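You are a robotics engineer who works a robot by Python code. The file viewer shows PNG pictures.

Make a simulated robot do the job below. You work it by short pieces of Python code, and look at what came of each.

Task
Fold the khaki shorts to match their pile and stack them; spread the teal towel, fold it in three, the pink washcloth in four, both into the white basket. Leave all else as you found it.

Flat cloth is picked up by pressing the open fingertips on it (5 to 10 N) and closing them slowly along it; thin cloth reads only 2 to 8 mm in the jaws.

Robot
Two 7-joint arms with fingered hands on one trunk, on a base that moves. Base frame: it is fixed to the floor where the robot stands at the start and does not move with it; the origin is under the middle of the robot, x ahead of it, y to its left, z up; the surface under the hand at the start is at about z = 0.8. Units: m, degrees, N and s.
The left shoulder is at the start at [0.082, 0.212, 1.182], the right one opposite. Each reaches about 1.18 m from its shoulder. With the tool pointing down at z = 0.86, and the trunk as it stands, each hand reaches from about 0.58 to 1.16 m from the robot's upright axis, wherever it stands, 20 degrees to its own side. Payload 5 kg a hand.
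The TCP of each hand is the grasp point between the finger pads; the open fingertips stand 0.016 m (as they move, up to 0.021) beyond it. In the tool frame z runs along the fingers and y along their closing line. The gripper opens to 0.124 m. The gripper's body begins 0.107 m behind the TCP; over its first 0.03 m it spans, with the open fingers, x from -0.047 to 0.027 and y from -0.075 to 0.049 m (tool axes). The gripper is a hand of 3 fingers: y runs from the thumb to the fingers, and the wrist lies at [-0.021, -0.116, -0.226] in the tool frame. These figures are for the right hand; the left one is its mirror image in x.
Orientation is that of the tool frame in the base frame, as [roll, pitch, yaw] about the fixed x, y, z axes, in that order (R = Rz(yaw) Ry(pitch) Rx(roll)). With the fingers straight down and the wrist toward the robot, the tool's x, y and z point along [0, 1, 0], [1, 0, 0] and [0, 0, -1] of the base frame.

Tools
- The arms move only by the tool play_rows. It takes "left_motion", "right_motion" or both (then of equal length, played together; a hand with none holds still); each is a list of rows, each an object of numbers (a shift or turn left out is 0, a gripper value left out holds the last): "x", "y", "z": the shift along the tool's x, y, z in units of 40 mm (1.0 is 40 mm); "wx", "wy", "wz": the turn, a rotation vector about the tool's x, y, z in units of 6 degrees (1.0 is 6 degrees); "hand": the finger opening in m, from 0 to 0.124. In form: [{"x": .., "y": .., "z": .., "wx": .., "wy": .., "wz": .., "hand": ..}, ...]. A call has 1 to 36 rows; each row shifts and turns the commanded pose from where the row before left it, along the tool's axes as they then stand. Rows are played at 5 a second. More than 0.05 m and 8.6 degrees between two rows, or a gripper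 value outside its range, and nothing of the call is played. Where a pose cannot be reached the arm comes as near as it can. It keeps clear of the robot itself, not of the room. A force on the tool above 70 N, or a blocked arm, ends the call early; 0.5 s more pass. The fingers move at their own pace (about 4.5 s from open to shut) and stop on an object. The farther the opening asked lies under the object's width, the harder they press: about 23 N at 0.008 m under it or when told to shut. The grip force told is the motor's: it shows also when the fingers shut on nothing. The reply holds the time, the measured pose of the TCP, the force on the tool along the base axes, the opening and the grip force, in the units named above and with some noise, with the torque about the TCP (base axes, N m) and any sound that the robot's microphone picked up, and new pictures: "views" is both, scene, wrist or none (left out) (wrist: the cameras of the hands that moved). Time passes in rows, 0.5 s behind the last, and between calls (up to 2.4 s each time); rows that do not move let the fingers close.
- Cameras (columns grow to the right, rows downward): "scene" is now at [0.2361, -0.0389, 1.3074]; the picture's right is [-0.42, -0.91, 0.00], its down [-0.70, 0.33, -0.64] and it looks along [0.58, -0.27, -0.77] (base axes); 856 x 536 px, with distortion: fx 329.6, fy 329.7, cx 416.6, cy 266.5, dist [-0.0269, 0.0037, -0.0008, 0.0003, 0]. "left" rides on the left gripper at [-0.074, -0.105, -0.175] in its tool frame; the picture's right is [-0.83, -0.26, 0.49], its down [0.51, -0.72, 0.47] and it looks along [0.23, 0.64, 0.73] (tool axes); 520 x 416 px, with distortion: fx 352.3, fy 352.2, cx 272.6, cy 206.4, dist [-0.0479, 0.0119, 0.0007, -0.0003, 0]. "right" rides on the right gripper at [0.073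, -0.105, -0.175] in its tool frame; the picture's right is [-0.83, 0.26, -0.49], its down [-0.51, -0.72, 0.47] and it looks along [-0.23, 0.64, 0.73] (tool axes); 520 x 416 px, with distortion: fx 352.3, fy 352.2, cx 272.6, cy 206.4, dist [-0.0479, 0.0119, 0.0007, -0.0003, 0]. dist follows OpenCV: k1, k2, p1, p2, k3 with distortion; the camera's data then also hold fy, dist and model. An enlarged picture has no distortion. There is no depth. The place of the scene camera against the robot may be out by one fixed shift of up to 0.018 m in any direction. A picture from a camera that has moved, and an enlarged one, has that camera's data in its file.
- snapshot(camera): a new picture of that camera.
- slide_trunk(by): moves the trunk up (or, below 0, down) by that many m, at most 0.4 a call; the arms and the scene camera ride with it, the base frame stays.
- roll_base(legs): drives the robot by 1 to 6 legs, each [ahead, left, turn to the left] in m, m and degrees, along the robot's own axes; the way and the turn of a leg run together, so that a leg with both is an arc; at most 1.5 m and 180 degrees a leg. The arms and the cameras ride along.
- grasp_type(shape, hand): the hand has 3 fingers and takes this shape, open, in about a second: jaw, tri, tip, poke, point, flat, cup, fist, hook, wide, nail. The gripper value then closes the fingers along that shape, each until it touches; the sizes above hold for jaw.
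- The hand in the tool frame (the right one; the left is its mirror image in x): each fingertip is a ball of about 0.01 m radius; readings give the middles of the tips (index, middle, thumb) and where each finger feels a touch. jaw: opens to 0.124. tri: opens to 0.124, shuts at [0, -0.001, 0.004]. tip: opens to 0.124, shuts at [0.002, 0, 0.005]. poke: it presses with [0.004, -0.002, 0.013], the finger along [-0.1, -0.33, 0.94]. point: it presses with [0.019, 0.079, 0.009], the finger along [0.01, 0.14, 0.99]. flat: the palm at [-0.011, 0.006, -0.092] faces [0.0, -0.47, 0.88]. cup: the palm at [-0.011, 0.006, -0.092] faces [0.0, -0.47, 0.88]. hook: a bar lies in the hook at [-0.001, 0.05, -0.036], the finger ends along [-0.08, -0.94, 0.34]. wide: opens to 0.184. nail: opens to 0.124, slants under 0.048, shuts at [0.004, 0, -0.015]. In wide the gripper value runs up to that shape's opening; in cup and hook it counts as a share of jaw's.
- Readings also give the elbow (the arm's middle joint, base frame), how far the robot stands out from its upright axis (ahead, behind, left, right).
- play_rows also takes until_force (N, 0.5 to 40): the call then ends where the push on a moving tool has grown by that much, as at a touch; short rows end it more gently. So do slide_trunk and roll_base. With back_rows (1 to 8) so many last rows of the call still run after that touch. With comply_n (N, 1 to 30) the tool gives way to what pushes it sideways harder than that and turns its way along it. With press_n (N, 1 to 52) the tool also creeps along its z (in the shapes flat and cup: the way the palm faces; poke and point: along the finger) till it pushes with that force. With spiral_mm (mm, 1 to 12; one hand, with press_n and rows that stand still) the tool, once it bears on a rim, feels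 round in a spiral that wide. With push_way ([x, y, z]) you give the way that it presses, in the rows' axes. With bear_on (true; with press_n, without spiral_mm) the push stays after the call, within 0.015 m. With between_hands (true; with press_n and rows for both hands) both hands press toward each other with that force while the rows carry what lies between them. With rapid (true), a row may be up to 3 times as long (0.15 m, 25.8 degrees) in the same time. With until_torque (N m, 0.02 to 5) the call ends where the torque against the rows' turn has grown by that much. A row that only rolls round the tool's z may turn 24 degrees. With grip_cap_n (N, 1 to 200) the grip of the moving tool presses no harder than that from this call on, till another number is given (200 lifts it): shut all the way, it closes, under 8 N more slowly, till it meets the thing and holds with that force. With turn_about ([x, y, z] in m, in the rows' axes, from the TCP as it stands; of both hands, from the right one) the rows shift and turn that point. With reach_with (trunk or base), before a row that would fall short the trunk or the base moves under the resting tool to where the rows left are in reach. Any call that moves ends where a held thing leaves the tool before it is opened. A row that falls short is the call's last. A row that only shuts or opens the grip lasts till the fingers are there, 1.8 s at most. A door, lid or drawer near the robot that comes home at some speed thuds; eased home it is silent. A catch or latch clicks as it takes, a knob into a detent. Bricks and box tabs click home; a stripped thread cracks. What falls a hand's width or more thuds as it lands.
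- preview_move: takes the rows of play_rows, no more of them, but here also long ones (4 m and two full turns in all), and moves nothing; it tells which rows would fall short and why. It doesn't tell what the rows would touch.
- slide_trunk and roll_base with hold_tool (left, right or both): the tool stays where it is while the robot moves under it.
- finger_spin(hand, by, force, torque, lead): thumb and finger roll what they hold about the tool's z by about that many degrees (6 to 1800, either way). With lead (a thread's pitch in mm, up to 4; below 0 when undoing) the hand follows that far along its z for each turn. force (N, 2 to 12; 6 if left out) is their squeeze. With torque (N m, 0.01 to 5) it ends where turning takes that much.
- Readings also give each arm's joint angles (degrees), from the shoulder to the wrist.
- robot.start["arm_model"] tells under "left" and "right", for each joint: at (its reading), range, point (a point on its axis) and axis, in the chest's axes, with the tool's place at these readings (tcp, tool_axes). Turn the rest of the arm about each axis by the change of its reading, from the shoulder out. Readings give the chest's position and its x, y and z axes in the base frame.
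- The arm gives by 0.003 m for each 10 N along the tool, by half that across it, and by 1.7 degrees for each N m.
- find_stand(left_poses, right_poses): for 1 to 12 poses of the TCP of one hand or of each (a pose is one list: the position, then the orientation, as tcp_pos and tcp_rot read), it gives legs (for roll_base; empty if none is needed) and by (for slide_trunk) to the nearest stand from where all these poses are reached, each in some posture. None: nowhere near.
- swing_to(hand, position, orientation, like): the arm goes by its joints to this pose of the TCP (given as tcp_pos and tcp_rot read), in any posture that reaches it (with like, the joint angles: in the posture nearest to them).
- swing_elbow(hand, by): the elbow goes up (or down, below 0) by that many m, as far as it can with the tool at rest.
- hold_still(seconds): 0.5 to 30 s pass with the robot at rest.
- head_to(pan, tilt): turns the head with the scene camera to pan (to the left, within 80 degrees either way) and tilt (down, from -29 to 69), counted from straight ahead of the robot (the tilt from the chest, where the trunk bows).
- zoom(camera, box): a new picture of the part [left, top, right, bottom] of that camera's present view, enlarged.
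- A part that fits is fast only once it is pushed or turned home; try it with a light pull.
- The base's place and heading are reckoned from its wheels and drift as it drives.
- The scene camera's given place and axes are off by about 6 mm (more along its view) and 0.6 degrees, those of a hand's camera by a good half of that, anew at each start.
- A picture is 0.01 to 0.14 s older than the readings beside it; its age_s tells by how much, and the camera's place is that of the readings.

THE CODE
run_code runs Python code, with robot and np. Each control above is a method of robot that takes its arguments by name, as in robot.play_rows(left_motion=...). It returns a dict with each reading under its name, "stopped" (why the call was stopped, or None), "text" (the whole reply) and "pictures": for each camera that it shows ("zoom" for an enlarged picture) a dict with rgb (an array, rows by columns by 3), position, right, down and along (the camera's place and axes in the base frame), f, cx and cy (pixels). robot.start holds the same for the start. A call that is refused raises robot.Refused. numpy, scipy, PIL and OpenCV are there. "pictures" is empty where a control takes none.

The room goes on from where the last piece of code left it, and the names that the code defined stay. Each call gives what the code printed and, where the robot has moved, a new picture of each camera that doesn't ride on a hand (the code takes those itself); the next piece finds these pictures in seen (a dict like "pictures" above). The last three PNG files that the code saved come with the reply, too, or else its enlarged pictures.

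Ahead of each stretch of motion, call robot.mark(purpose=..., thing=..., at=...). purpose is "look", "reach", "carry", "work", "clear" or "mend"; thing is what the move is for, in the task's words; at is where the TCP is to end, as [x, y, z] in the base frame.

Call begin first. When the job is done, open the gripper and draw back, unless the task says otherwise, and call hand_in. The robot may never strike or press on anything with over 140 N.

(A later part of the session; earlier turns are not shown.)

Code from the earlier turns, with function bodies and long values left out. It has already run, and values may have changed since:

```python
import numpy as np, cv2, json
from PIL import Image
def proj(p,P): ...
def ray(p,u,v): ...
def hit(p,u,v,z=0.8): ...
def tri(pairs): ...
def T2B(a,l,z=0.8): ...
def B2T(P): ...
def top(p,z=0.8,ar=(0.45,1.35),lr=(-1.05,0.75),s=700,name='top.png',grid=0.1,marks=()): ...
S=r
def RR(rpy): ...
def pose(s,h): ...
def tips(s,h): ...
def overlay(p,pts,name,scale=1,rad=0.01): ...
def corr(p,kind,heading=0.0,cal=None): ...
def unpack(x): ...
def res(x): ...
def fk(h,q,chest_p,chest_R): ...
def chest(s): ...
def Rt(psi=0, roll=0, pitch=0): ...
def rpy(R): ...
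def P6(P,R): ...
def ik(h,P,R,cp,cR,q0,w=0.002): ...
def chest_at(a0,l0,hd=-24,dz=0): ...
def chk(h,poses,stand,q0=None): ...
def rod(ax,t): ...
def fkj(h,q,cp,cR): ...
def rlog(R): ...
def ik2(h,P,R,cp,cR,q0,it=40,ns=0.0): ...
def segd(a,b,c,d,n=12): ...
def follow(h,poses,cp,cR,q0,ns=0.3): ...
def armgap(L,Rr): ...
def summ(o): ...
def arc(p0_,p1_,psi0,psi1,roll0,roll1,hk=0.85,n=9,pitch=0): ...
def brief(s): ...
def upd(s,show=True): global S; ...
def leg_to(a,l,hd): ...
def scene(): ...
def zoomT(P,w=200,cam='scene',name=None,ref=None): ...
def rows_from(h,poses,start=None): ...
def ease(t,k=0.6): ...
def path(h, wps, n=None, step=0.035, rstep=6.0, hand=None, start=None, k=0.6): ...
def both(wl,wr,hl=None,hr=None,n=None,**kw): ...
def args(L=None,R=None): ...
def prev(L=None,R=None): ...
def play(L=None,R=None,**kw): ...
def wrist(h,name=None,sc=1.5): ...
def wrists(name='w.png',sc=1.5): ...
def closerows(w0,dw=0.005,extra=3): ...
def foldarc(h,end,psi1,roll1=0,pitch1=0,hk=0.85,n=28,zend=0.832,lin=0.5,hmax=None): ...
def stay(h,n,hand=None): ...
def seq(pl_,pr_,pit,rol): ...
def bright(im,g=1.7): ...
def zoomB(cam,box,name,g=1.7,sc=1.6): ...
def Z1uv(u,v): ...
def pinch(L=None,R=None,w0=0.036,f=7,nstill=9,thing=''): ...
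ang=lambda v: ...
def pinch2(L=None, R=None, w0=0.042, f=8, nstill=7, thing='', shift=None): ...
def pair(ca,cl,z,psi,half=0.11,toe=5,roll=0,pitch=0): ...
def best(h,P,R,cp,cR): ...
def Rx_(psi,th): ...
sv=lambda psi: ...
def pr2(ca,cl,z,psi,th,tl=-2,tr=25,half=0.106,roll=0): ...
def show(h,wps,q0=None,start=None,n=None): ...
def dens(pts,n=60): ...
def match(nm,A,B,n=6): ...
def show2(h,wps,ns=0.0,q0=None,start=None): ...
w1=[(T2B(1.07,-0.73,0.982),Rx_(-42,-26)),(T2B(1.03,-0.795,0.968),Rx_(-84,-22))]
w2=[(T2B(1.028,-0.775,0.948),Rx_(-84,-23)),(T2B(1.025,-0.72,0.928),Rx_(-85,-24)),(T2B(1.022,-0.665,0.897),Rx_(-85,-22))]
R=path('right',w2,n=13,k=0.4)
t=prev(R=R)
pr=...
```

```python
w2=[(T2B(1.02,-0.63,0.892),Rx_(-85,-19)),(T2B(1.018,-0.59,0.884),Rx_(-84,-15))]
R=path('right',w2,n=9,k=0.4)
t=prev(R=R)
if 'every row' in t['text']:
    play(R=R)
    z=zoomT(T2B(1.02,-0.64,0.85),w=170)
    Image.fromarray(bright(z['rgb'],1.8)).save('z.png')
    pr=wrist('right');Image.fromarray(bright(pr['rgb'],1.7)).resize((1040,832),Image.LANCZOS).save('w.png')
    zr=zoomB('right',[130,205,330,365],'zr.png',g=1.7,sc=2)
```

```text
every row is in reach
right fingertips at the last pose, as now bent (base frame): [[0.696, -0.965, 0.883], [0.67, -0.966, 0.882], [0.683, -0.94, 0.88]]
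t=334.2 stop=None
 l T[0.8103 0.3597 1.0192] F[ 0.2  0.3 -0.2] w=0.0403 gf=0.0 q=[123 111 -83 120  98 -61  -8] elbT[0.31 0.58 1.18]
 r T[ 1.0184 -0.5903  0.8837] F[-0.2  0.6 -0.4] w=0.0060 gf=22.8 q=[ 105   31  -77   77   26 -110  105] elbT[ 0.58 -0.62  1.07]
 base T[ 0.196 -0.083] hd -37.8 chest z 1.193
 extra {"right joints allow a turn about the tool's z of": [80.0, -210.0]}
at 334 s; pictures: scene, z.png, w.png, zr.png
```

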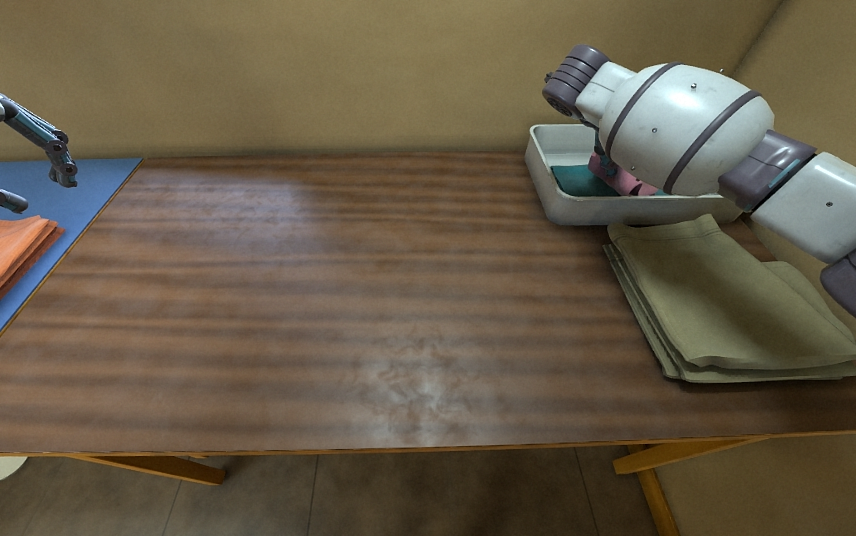

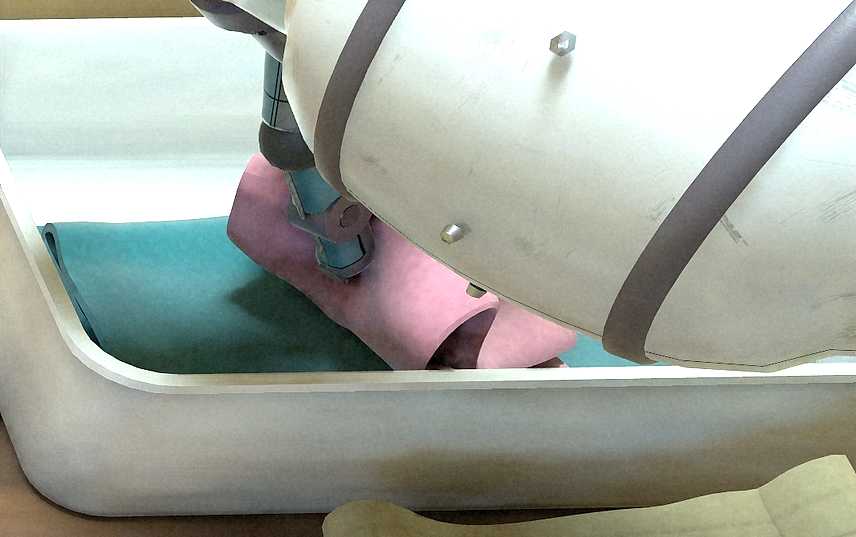

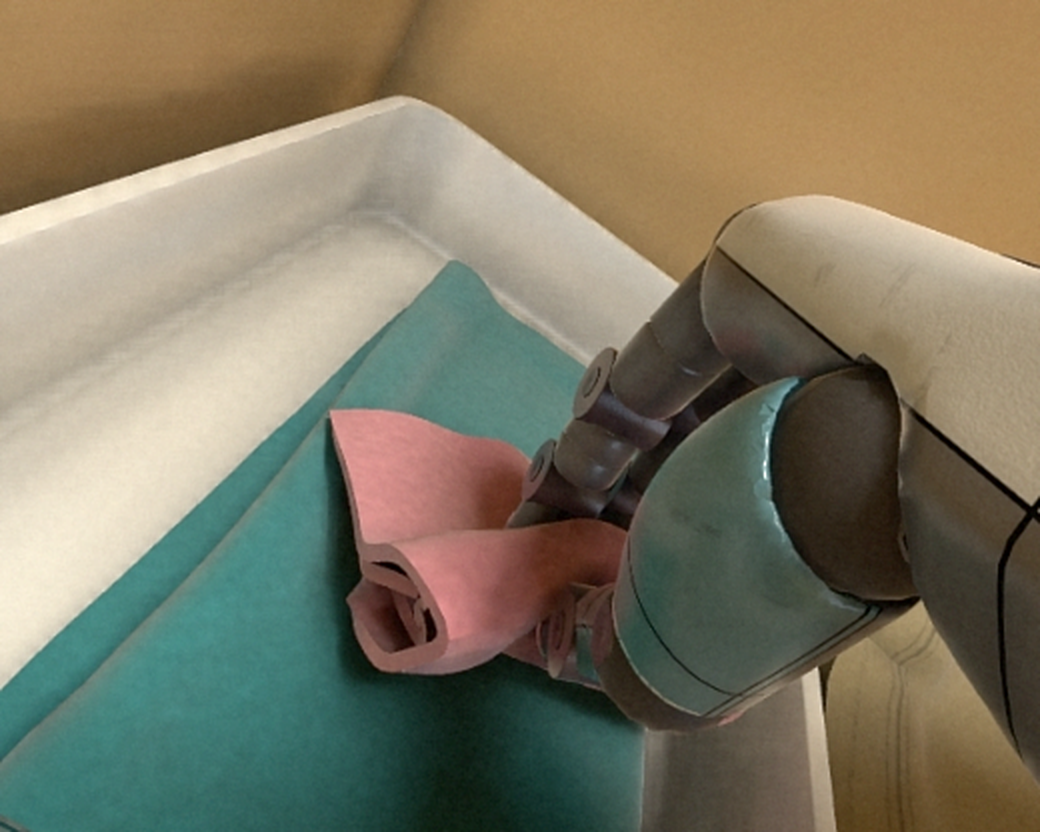

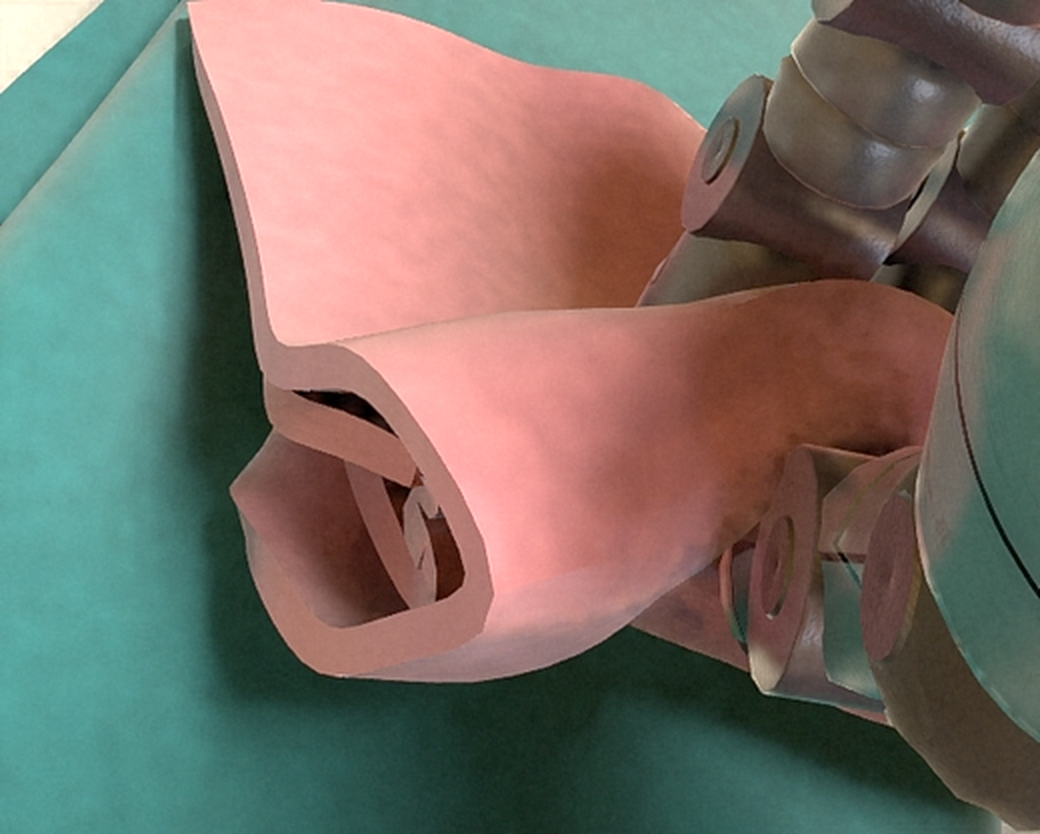

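```python
top(pr,z=0.828,ar=(0.88,1.22),lr=(-0.90,-0.46),s=2000,name='t1.png',grid=0.02)
Image.fromarray(bright(np.array(Image.open('t1.png')),1.6)).save('t1.png')
zr2=zoomB('right',[150,255,250,335],'zr.png',g=2.2,sc=1.6)
z=zoomT(T2B(1.0,-0.62,0.85),w=143)
Image.fromarray(bright(z['rgb'],1.8)).save('z.png')
print(B2T(pr['position']))
```

```text
[ 1.07741666 -0.43898863  1.02343946]
at 334 s; pictures: t1.png, zr.png, z.png
```

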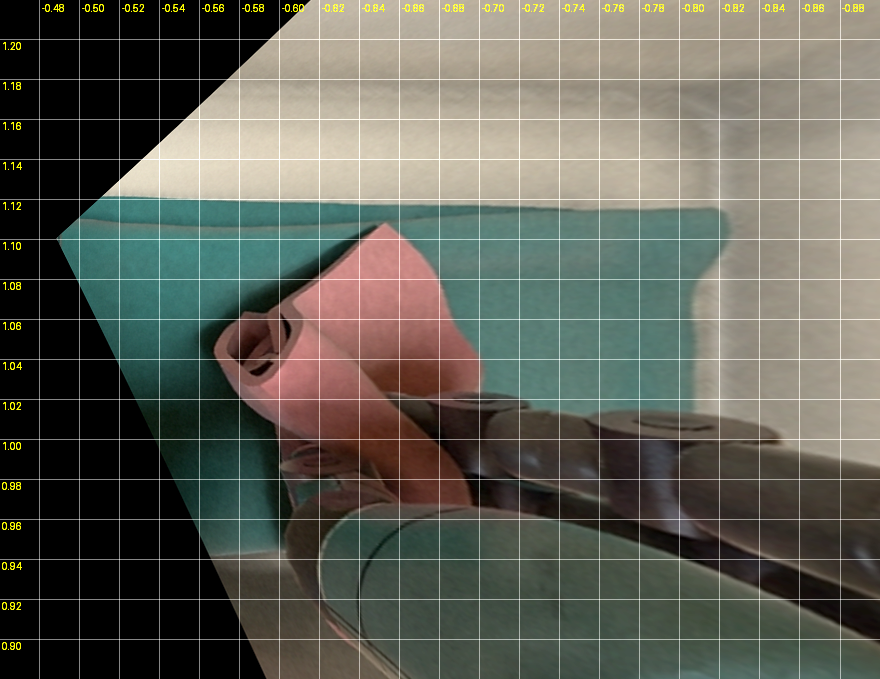

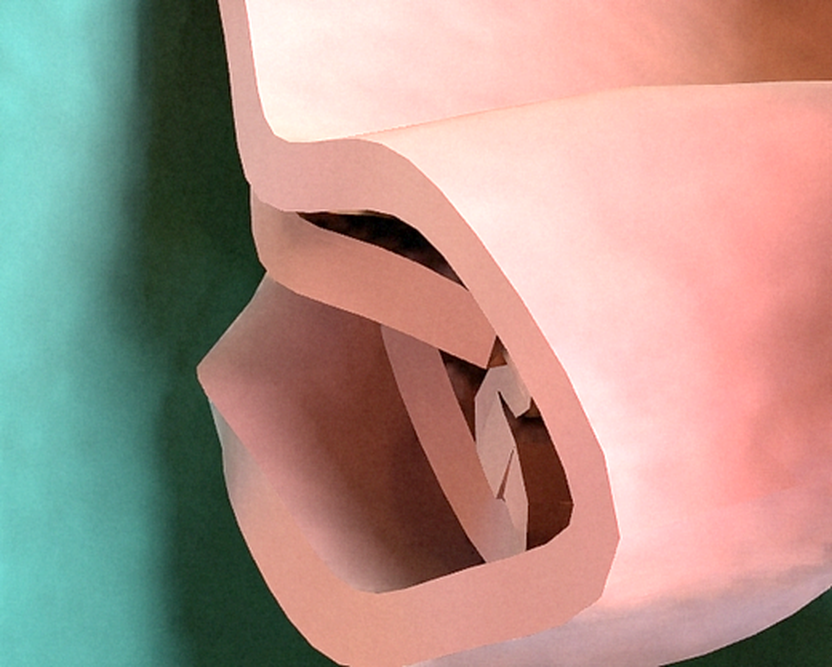

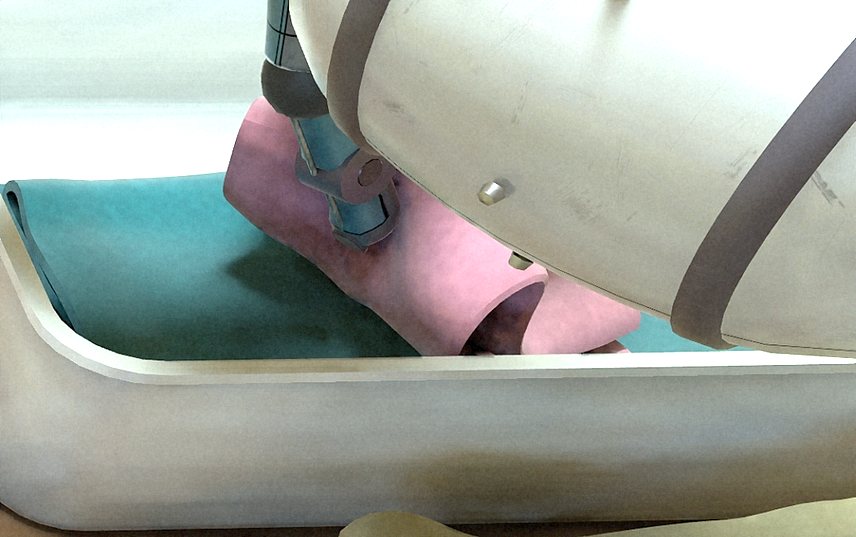

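```python
w2=[(T2B(1.017,-0.575,0.866),Rx_(-84,-13)),(T2B(1.016,-0.566,0.852),Rx_(-84,-11))]
R=path('right',w2,n=6,k=0.5)
t=prev(R=R)
if 'every row' in t['text']:
    play(R=R)
    pr=wrist('right');Image.fromarray(bright(pr['rgb'],1.7)).resize((1040,832),Image.LANCZOS).save('w0.png')
    robot.mark(purpose='clear',thing='pink washcloth',at=list(T2B(1.016,-0.548,0.858)))
    R=path('right',[(T2B(1.016,-0.548,0.858),Rx_(-84,-8))],n=8,hand=0.052,k=0.2)
    play(R=R)
    z=zoomT(T2B(1.02,-0.60,0.85),w=170)
    Image.fromarray(bright(z['rgb'],1.8)).save('z.png')
    pr=wrist('right');Image.fromarray(bright(pr['rgb'],1.7)).resize((1040,832),Image.LANCZOS).save('w.png')
```

```text
every row is in reach
right fingertips at the last pose, as now bent (base frame): [[0.704, -0.941, 0.851], [0.677, -0.941, 0.849], [0.691, -0.915, 0.848]]
t=336.0 stop=None
 l T[0.81   0.3597 1.0193] F[ 0.2  0.1 -0.1] w=0.0403 gf=0.1 q=[123 111 -83 120  98 -61  -8] elbT[0.31 0.58 1.18]
 r T[ 1.016  -0.5656  0.8524] F[-0.1 -0.7  1.6] w=0.0058 gf=22.7 q=[ 102   29  -75   76   28 -109  106] elbT[ 0.58 -0.61  1.05]
 base T[ 0.196 -0.083] hd -37.8 chest z 1.193
 extra {"right joints allow a turn about the tool's z of": [90.0, -210.0]}
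t=338.2 stop=None
 l T[0.8103 0.3597 1.0192] F[0.3 0.3 0.1] w=0.0403 gf=0.0 q=[123 111 -83 120  98 -61  -8] elbT[0.3  0.58 1.18]
 r T[ 1.0154 -0.5482  0.8579] F[-0.1  0.5  0. ] w=0.0533 gf=0.1 q=[ 103   29  -74   77   30 -110  106] elbT[ 0.58 -0.61  1.06]
 base T[ 0.196 -0.083] hd -37.8 chest z 1.194
 extra {"right joints allow a turn about the tool's z of": [80.0, -210.0]}
at 338 s; pictures: scene, w0.png, z.png, w.png
```

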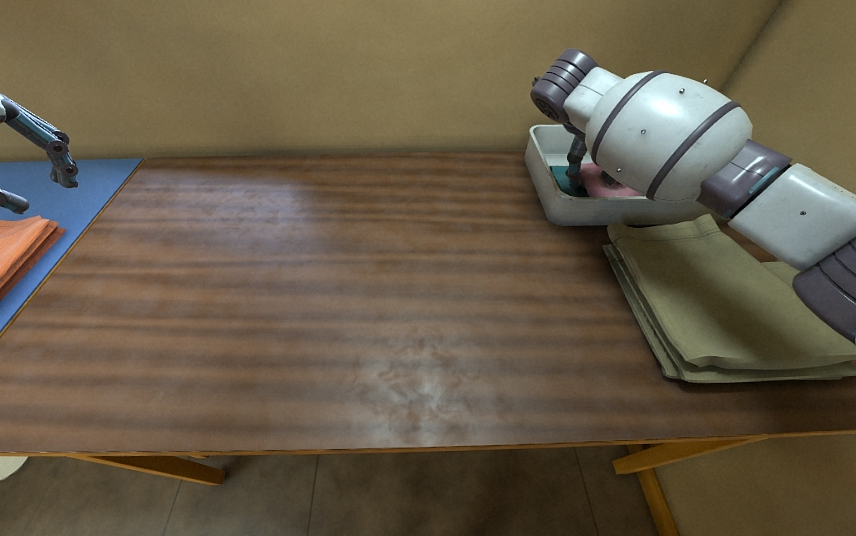

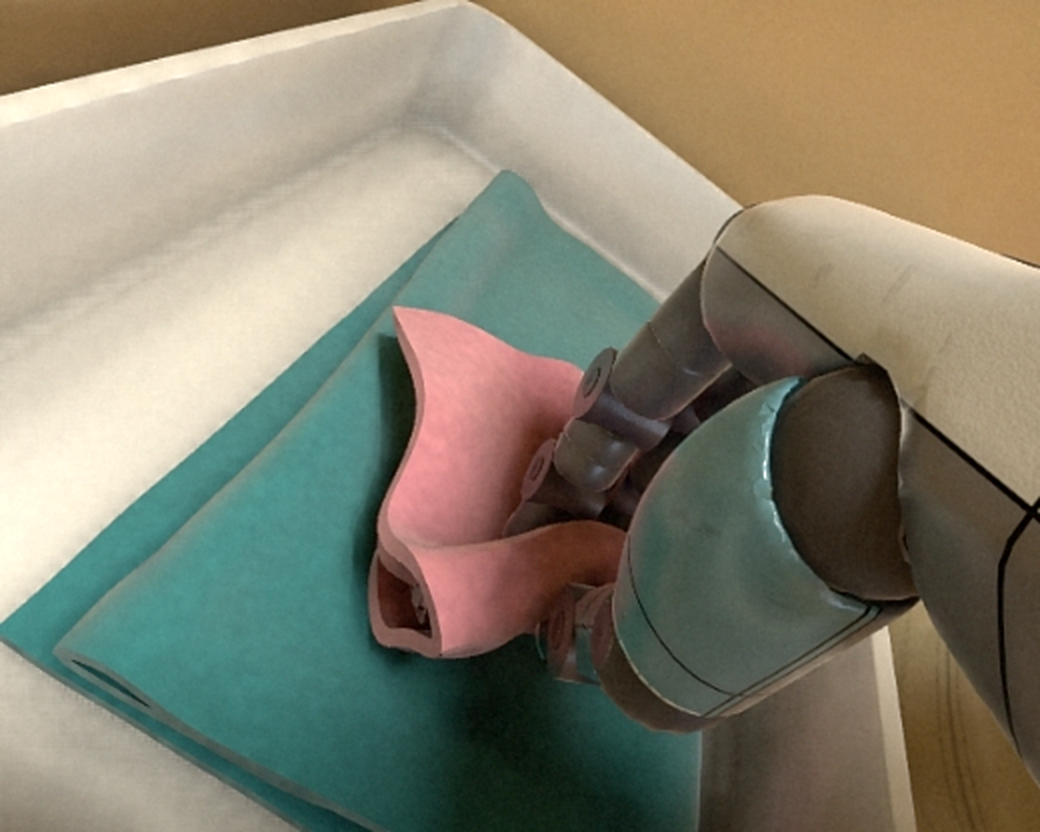

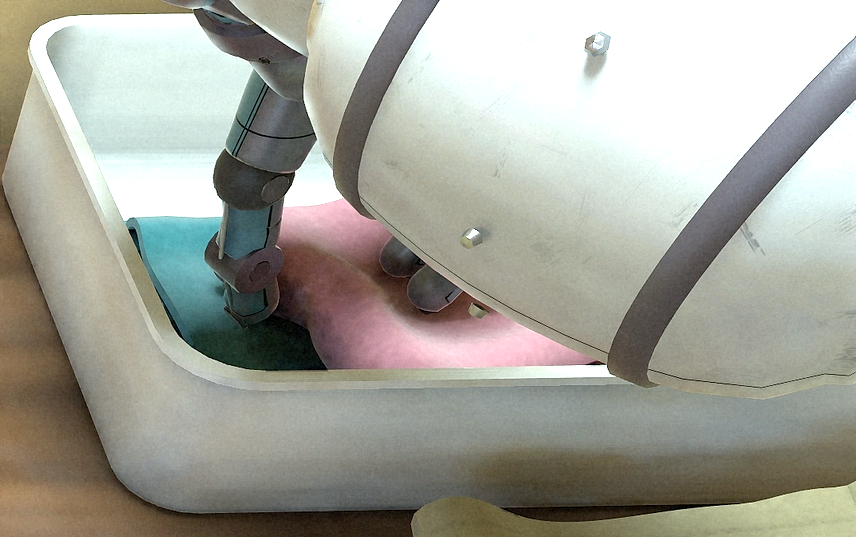

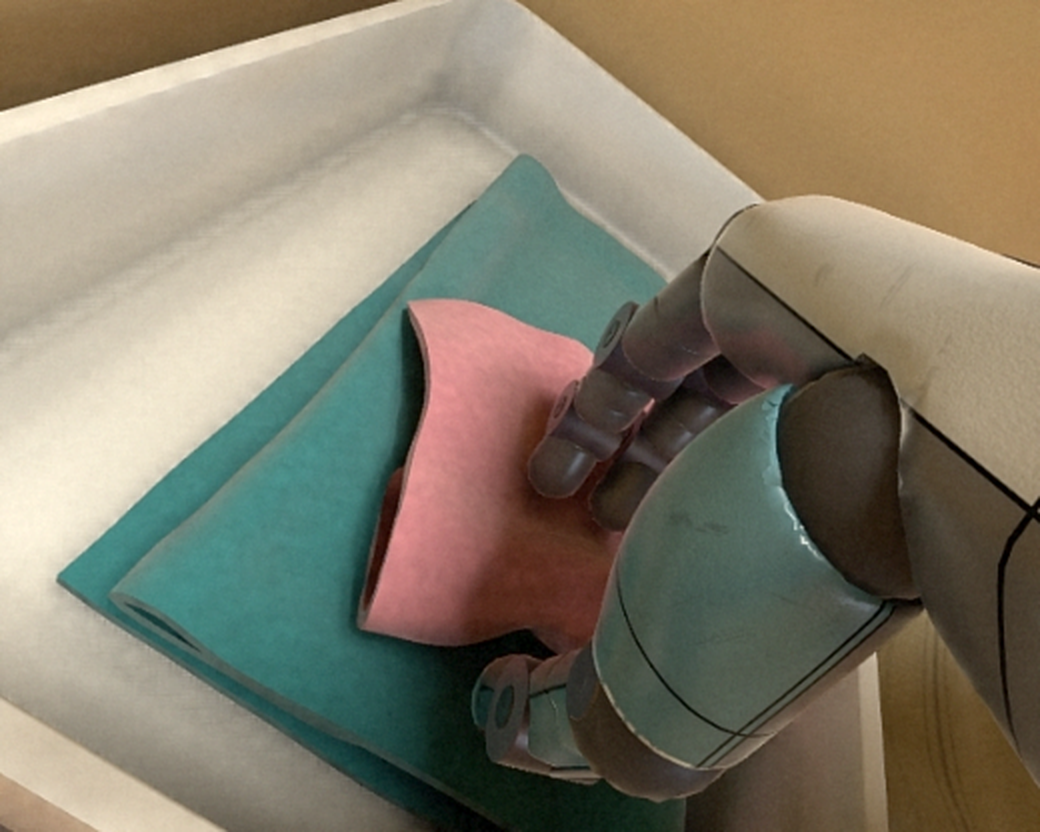

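```python
w2=[(T2B(1.016,-0.548,0.90),Rx_(-82,-6)),(T2B(1.01,-0.55,0.97),Rx_(-65,-3))]
R=path('right',w2,n=7,hand=0.052)
t=prev(R=R)
if 'every row' in t['text']:
    robot.mark(purpose='clear',thing='pink washcloth',at=list(w2[-1][0]))
    play(R=R)
    z=zoomT(T2B(1.02,-0.60,0.85),w=143)
    Image.fromarray(bright(z['rgb'],1.8)).resize((1284,804),Image.LANCZOS).save('z.png')
    pr=wrist('right');Image.fromarray(bright(pr['rgb'],1.7)).resize((1040,832),Image.LANCZOS).save('w.png')
    top(pr,z=0.84,ar=(0.88,1.22),lr=(-0.90,-0.42),s=2000,name='t1.png',grid=0.02)
    Image.fromarray(bright(np.array(Image.open('t1.png')),1.6)).save('t1.png')
```

```text
every row is in reach
right fingertips at the last pose, as now bent (base frame): [[0.709, -0.95, 0.967], [0.684, -0.95, 0.967], [0.698, -0.877, 0.965]]
t=339.9 stop=None
 l T[0.81   0.3597 1.0192] F[ 0.1  0.3 -0.2] w=0.0403 gf=0.0 q=[123 111 -83 120  98 -61  -8] elbT[0.3  0.58 1.18]
 r T[ 1.0104 -0.551   0.971 ] F[-0.2  0.5  0.1] w=0.0533 gf=0.1 q=[ 109   36  -70   86   38 -104   89] elbT[ 0.55 -0.66  1.11]
 base T[ 0.196 -0.083] hd -37.8 chest z 1.193
 extra {"right joints allow a turn about the tool's z of": [110.0, -190.0]}
at 340 s; pictures: scene, z.png, w.png, t1.png
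```

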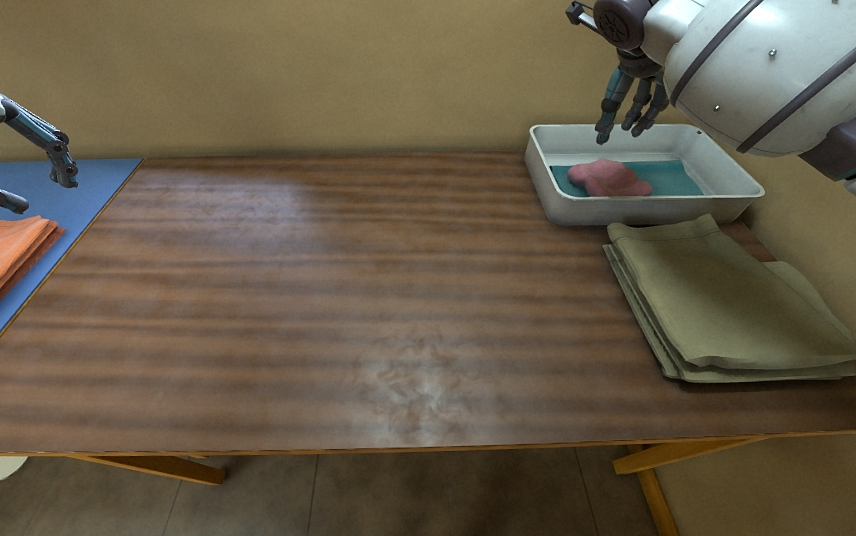

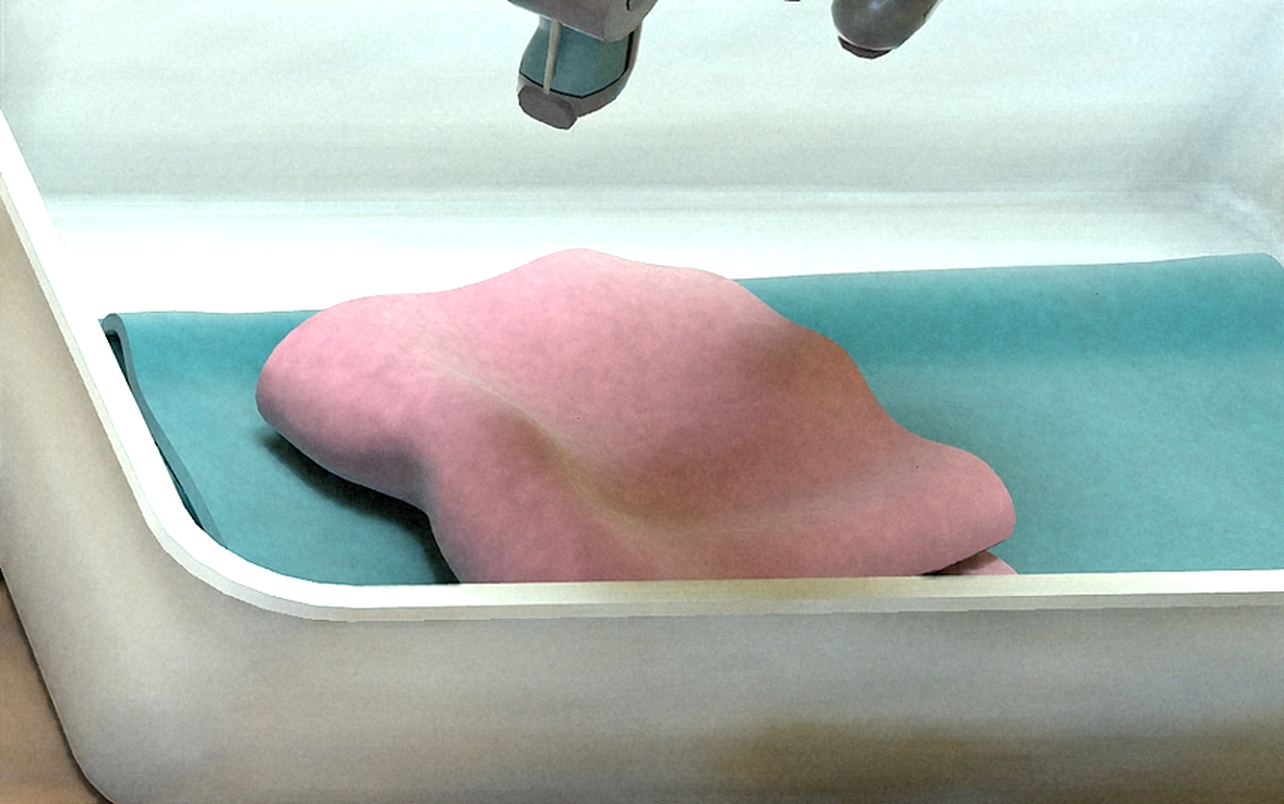

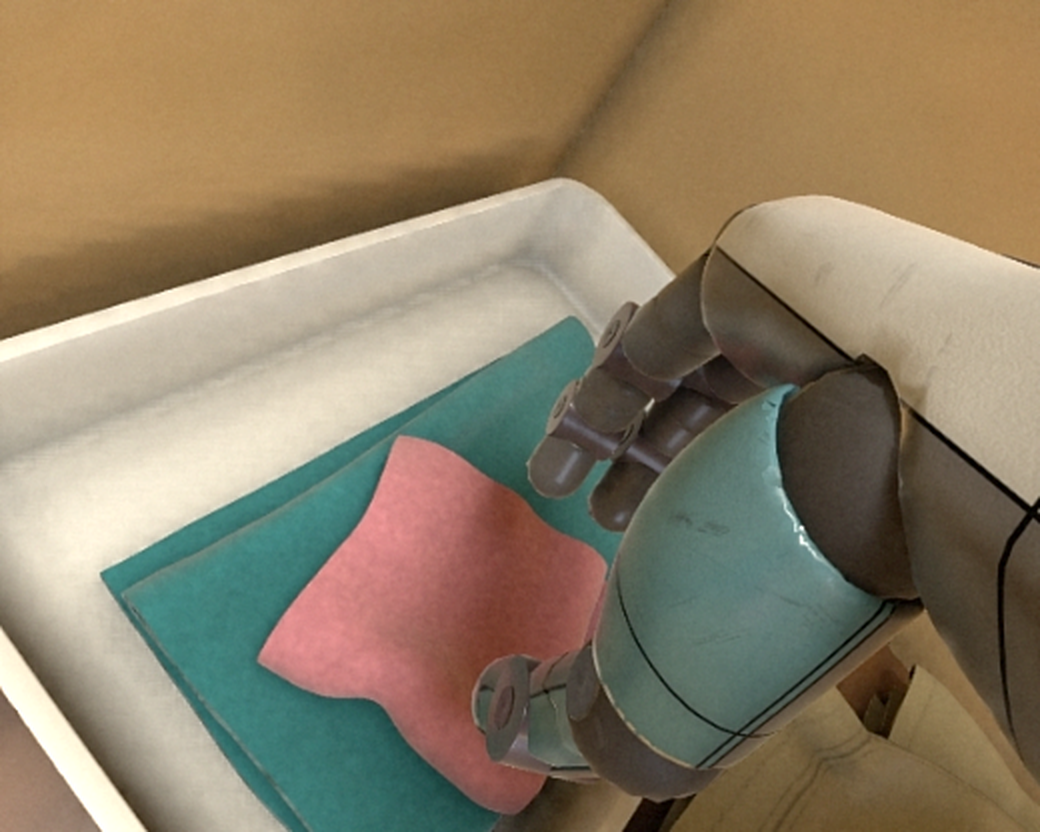

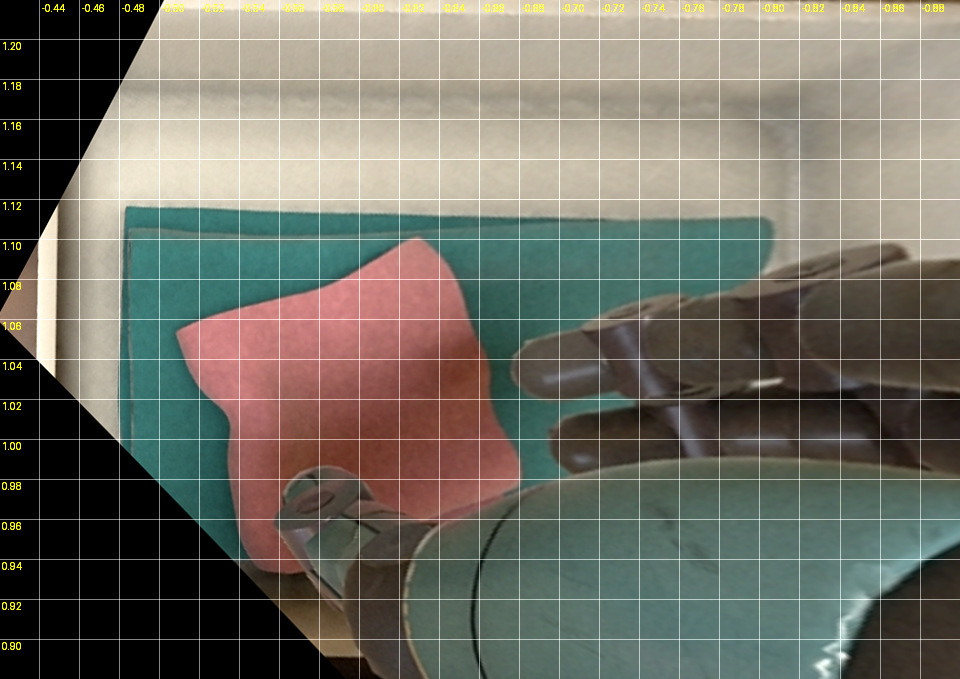

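```python
def match2(nm,pa,A,sa,pb,B,sb,n=6):
    print(nm)
    for a in dens(A,n):
        best=min((tri([(pa,*(a/sa)),(pb,*(b/sb))]) for b in dens(B,200)),key=lambda r:r[1][0])
        print('  ',a.round(0),B2T(best[0]).round(3),round(best[1][0],4))
match2('far edge',z,[(262,375),(300,325),(370,297),(440,291),(510,270),(575,250),(640,262),(700,268)],1.5,pr,[(260,658),(300,590),(345,540),(375,490),(398,437)],2,n=9)
match2('tail edge',z,[(730,280),(790,320),(840,348),(900,430),(970,452),(1012,505)],1.5,pr,[(398,437),(440,445),(500,485),(550,525),(595,548),(607,572)],2,n=6)
match2('nose',z,[(260,405),(330,470),(420,505),(440,550)],1.5,pr,[(260,658),(310,690),(375,700),(420,755),(490,808)],2,n=5)
X,e=tri([(z,103/1.5,320/1.5),(pr,103/2,573/2)]);print('towel under corner',B2T(X).round(3),e)
X,e=tri([(z,118/1.5,315/1.5),(pr,125/2,592/2)]);print('towel top corner',B2T(X).round(3),e)
zr=zoomB('right',[110,200,330,376],'zr.png',g=2.0,sc=2)
```

```text
far edge
   [262. 375.] [ 1.059 -0.522  0.836] 0.0
   [298. 328.] [ 1.062 -0.528  0.848] 0.0
   [352. 304.] [ 1.067 -0.542  0.852] 0.0001
   [410. 294.] [ 1.07  -0.559  0.852] 0.0001
   [468. 283.] [ 1.077 -0.578  0.85 ] 0.0001
   [525. 265.] [ 1.086 -0.597  0.849] 0.0001
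   [582. 251.] [ 1.097 -0.619  0.846] 0.0001
   [641. 262.] [ 1.101 -0.635  0.837] 0.0048
   [700. 268.] [ 1.101 -0.646  0.833] 0.0114
tail edge
   [730. 280.] [ 1.061 -0.637  0.86 ] 0.0
   [792. 321.] [ 1.039 -0.642  0.863] 0.0
   [851. 364.] [ 1.015 -0.645  0.867] 0.0001
   [895. 424.] [ 1.008 -0.659  0.854] 0.0
   [964. 450.] [ 0.99  -0.665  0.859] 0.0006
   [1012.  505.] [ 0.987 -0.682  0.843] 0.0029
nose
   [260. 405.] [ 1.04  -0.514  0.84 ] 0.0001
   [304. 446.] [ 1.027 -0.522  0.837] 0.0001
   [353. 479.] [ 1.016 -0.532  0.835] 0.0
   [410. 501.] [ 0.989 -0.531  0.849] 0.0
   [440. 550.] [ 0.974 -0.534  0.846] 0.0
towel under corner [ 1.121 -0.497  0.812] [np.float64(0.007590908394833481), np.float64(0.007590908394833483)]
towel top corner [ 1.107 -0.495  0.823] [np.float64(0.005972872746032017), np.float64(0.005972872746032107)]
at 340 s; pictures: zr.png
```

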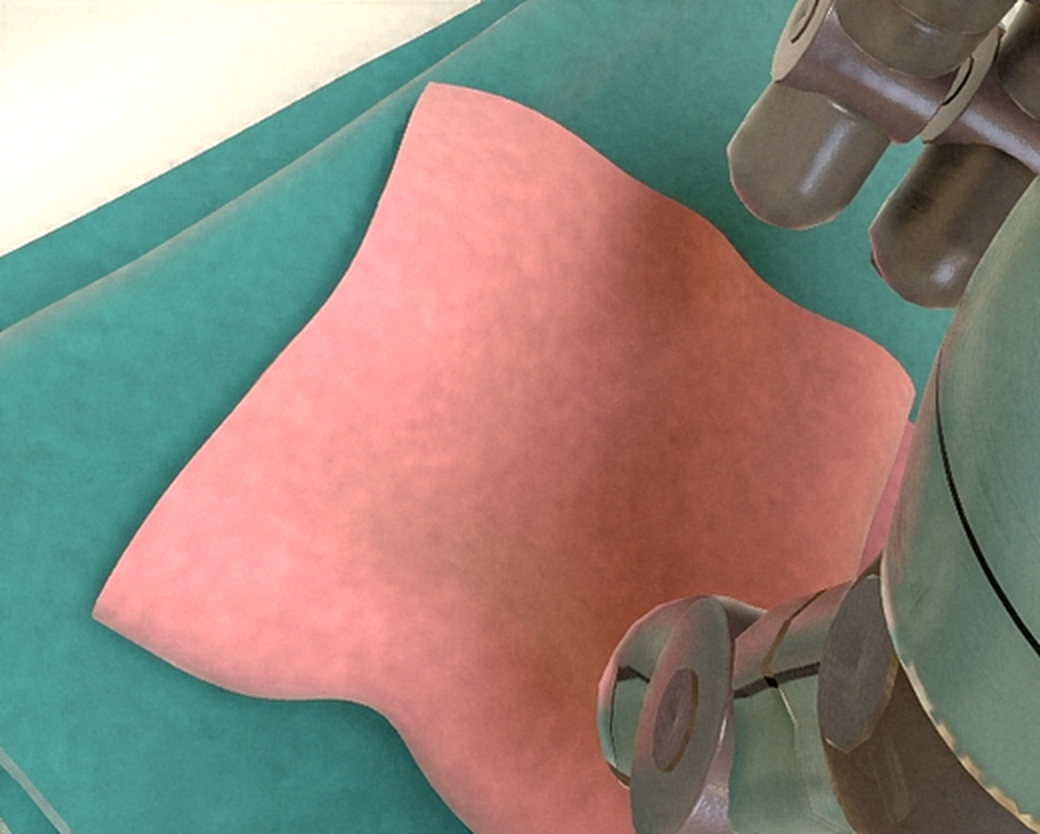

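```python
cp,cR=chest(S)
w1=[(T2B(1.0,-0.55,0.975),Rx_(10,0)),(T2B(0.996,-0.555,0.93),Rx_(85,4)),(T2B(0.996,-0.555,0.885),Rx_(100,6)),(T2B(0.996,-0.555,0.842),Rx_(100,6))]
o,ps=show2('right',w1);print()
t=prev(R=ps)
st=(ps[-1][0],ps[-1][1])
w2=[(T2B(1.0,-0.59,0.93),Rx_(95,6)),(T2B(1.015,-0.66,0.985),Rx_(88,8)),(T2B(1.02,-0.70,0.965),Rx_(88,8)),(T2B(1.02,-0.64,0.91),Rx_(88,10)),(T2B(1.02,-0.56,0.855),Rx_(88,14))]
o2,ps2=show2('right',w2,q0=o[-1]['q'],start=st)
```

```text
right [ 1.01  -0.551  0.971] e 0.0000 0.00 [ 108   37  -69   87   38 -103   87] m 12 elb [ 0.55 -0.66  1.1 ] wr [ 0.93 -0.45  1.19]
right [ 1.008 -0.55   0.973] e 0.0000 0.00 [105  38 -64  90  37 -99  78] m 16 elb [ 0.54 -0.67  1.09] wr [ 0.92 -0.46  1.19]
right [ 1.006 -0.55   0.974] e 0.0000 0.00 [102  40 -60  92  38 -93  65] m 22 elb [ 0.52 -0.68  1.07] wr [ 0.9  -0.49  1.2 ]
right [ 1.004 -0.55   0.975] e 0.0000 0.00 [ 99  43 -56  92  44 -84  49] m 31 elb [ 0.5  -0.69  1.06] wr [ 0.89 -0.52  1.2 ]
right [ 1.002 -0.55   0.975] e 0.0000 0.00 [ 98  45 -54  91  55 -76  29] m 39 elb [ 0.48 -0.7   1.06] wr [ 0.88 -0.56  1.2 ]
right [ 1.    -0.55   0.975] e 0.0000 0.00 [ 99  45 -52  85  69 -73   4] m 42 elb [ 0.48 -0.7   1.07] wr [ 0.89 -0.6   1.2 ]
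right [ 0.998 -0.552  0.97 ] e 0.0000 0.00 [100  43 -52  78  82 -75 -22] m 40 elb [ 0.5  -0.69  1.07] wr [ 0.92 -0.63  1.2 ]
right [ 0.997 -0.553  0.959] e 0.0000 0.00 [101  39 -52  69  90 -82 -45] m 33 elb [ 0.52 -0.67  1.07] wr [ 0.95 -0.65  1.19]
right [ 0.996 -0.555  0.944] e 0.0000 0.00 [104  36 -55  60  96 -90 -65] m 25 elb [ 0.55 -0.65  1.08] wr [ 0.98 -0.66  1.18]
right [ 0.996 -0.555  0.926] e 0.0000 0.00 [107  32 -59  53  99 -96 -81] m 19 elb [ 0.58 -0.63  1.1 ] wr [ 1.01 -0.65  1.16]
right [ 0.996 -0.555  0.888] e 0.0000 0.00 [107  29 -64  47  99 -99 -95] m 16 elb [ 0.59 -0.61  1.1 ] wr [ 1.03 -0.64  1.12]
right [ 0.996 -0.555  0.842] e 0.0002 0.01 [104  28 -63  46  97 -98 -98] m 17 elb [ 0.59 -0.61  1.07] wr [ 1.03 -0.64  1.08]
right [ 0.996 -0.555  0.842] e 0.0002 0.01 [104  28 -63  46  97 -98 -98] m 17 elb [ 0.59 -0.61  1.07] wr [ 1.03 -0.64  1.08]

every row is in reach
right fingertips at the last pose, as now bent (base frame): [[0.684, -0.875, 0.832], [0.708, -0.881, 0.832], [0.675, -0.948, 0.842]]
right [ 0.996 -0.558  0.858] e 0.0002 0.01 [105  29 -63  46  98 -98 -96] m 17 elb [ 0.59 -0.61  1.08] wr [ 1.03 -0.64  1.09]
right [ 1.    -0.589  0.929] e 0.0000 0.00 [ 111   30  -65   43  100 -101  -94] m 14 elb [ 0.59 -0.62  1.12] wr [ 1.03 -0.68  1.16]
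right [ 1.018 -0.681  0.98 ] e 0.0027 0.42 [ 122   20  -71    9   98 -104 -109] m 7 elb [ 0.65 -0.55  1.2 ] wr [ 1.03 -0.76  1.22]
right [ 1.02  -0.637  0.907] e 0.0206 2.79 [ 119   13  -71    3   96 -100 -112] m 1 elb [ 0.67 -0.49  1.18] wr [ 1.06 -0.7   1.15]
right [ 1.02  -0.573  0.863] e 0.0573 7.49 [ 117    6  -72    3   95  -97 -111] m 1 elb [ 0.69 -0.44  1.16] wr [ 1.1  -0.6   1.12]
right [ 1.02  -0.56   0.855] e 0.0638 8.30 [ 116    5  -73    3   95  -97 -111] m 1 elb [ 0.69 -0.43  1.15] wr [ 1.11 -0.58  1.11]
at 340 s; pictures: scene
```

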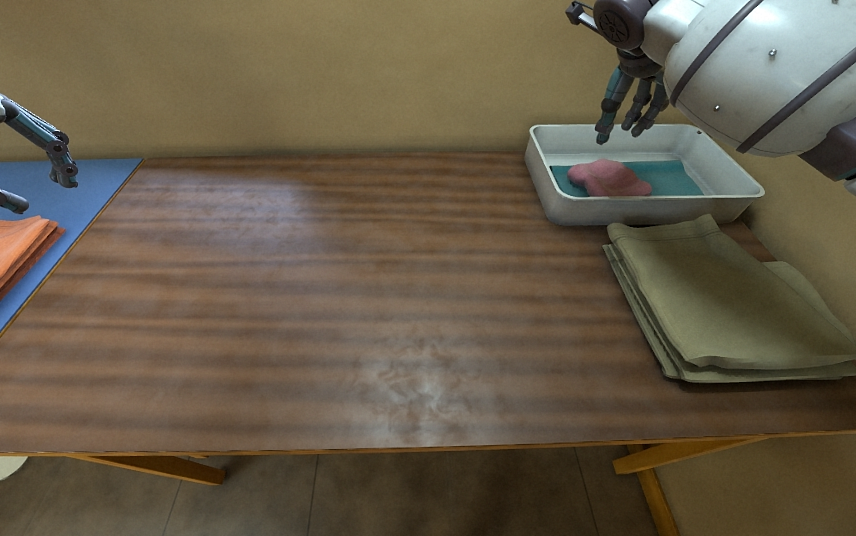

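```python
w1=[(T2B(1.0,-0.55,0.97),Rx_(10,0)),(T2B(0.997,-0.555,0.93),Rx_(82,4)),(T2B(0.996,-0.555,0.892),Rx_(100,6))]
R=path('right',w1,n=27,hand=0.05,k=0.45)
t=prev(R=R)
if 'every row' in t['text']:
    robot.mark(purpose='mend',thing='pink washcloth',at=list(T2B(0.996,-0.555,0.842)))
    play(R=R)
    mk=[B2T(x)[:2] for x in tips(S,'right')];print([B2T(x).round(3) for x in tips(S,'right')])
    z=zoomT(T2B(1.0,-0.58,0.86),w=143)
    Image.fromarray(bright(z['rgb'],1.8)).resize((1284,804),Image.LANCZOS).save('z.png')
    pr=wrist('right');Image.fromarray(bright(pr['rgb'],1.7)).resize((1040,832),Image.LANCZOS).save('w.png')
    top(pr,z=0.84,ar=(0.88,1.22),lr=(-0.90,-0.42),s=2000,name='t1.png',grid=0.02,marks=mk)
    Image.fromarray(bright(np.array(Image.open('t1.png')),1.6)).save('t1.png')
```

```text
every row is in reach
right fingertips at the last pose, as now bent (base frame): [[0.684, -0.875, 0.882], [0.708, -0.881, 0.882], [0.675, -0.947, 0.892]]
t=345.8 stop=None
 l T[0.8104 0.3596 1.0192] F[0.3 0.5 0.1] w=0.0403 gf=0.0 q=[123 111 -83 120  98 -61  -8] elbT[0.31 0.58 1.18]
 r T[ 0.9958 -0.554   0.8914] F[-0.1  0.5 -0.1] w=0.0506 gf=0.1 q=[108  30 -66  48 101 -99 -95] elbT[ 0.59 -0.61  1.1 ]
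 base T[ 0.196 -0.083] hd -37.8 chest z 1.193
 extra {"right joints allow a turn about the tool's z of": [260.0, -70.0]}
[array([ 0.982, -0.522,  0.883]), array([ 1.005, -0.517,  0.883]), array([ 1.002, -0.589,  0.893])]
at 346 s; pictures: scene, z.png, w.png, t1.png
```

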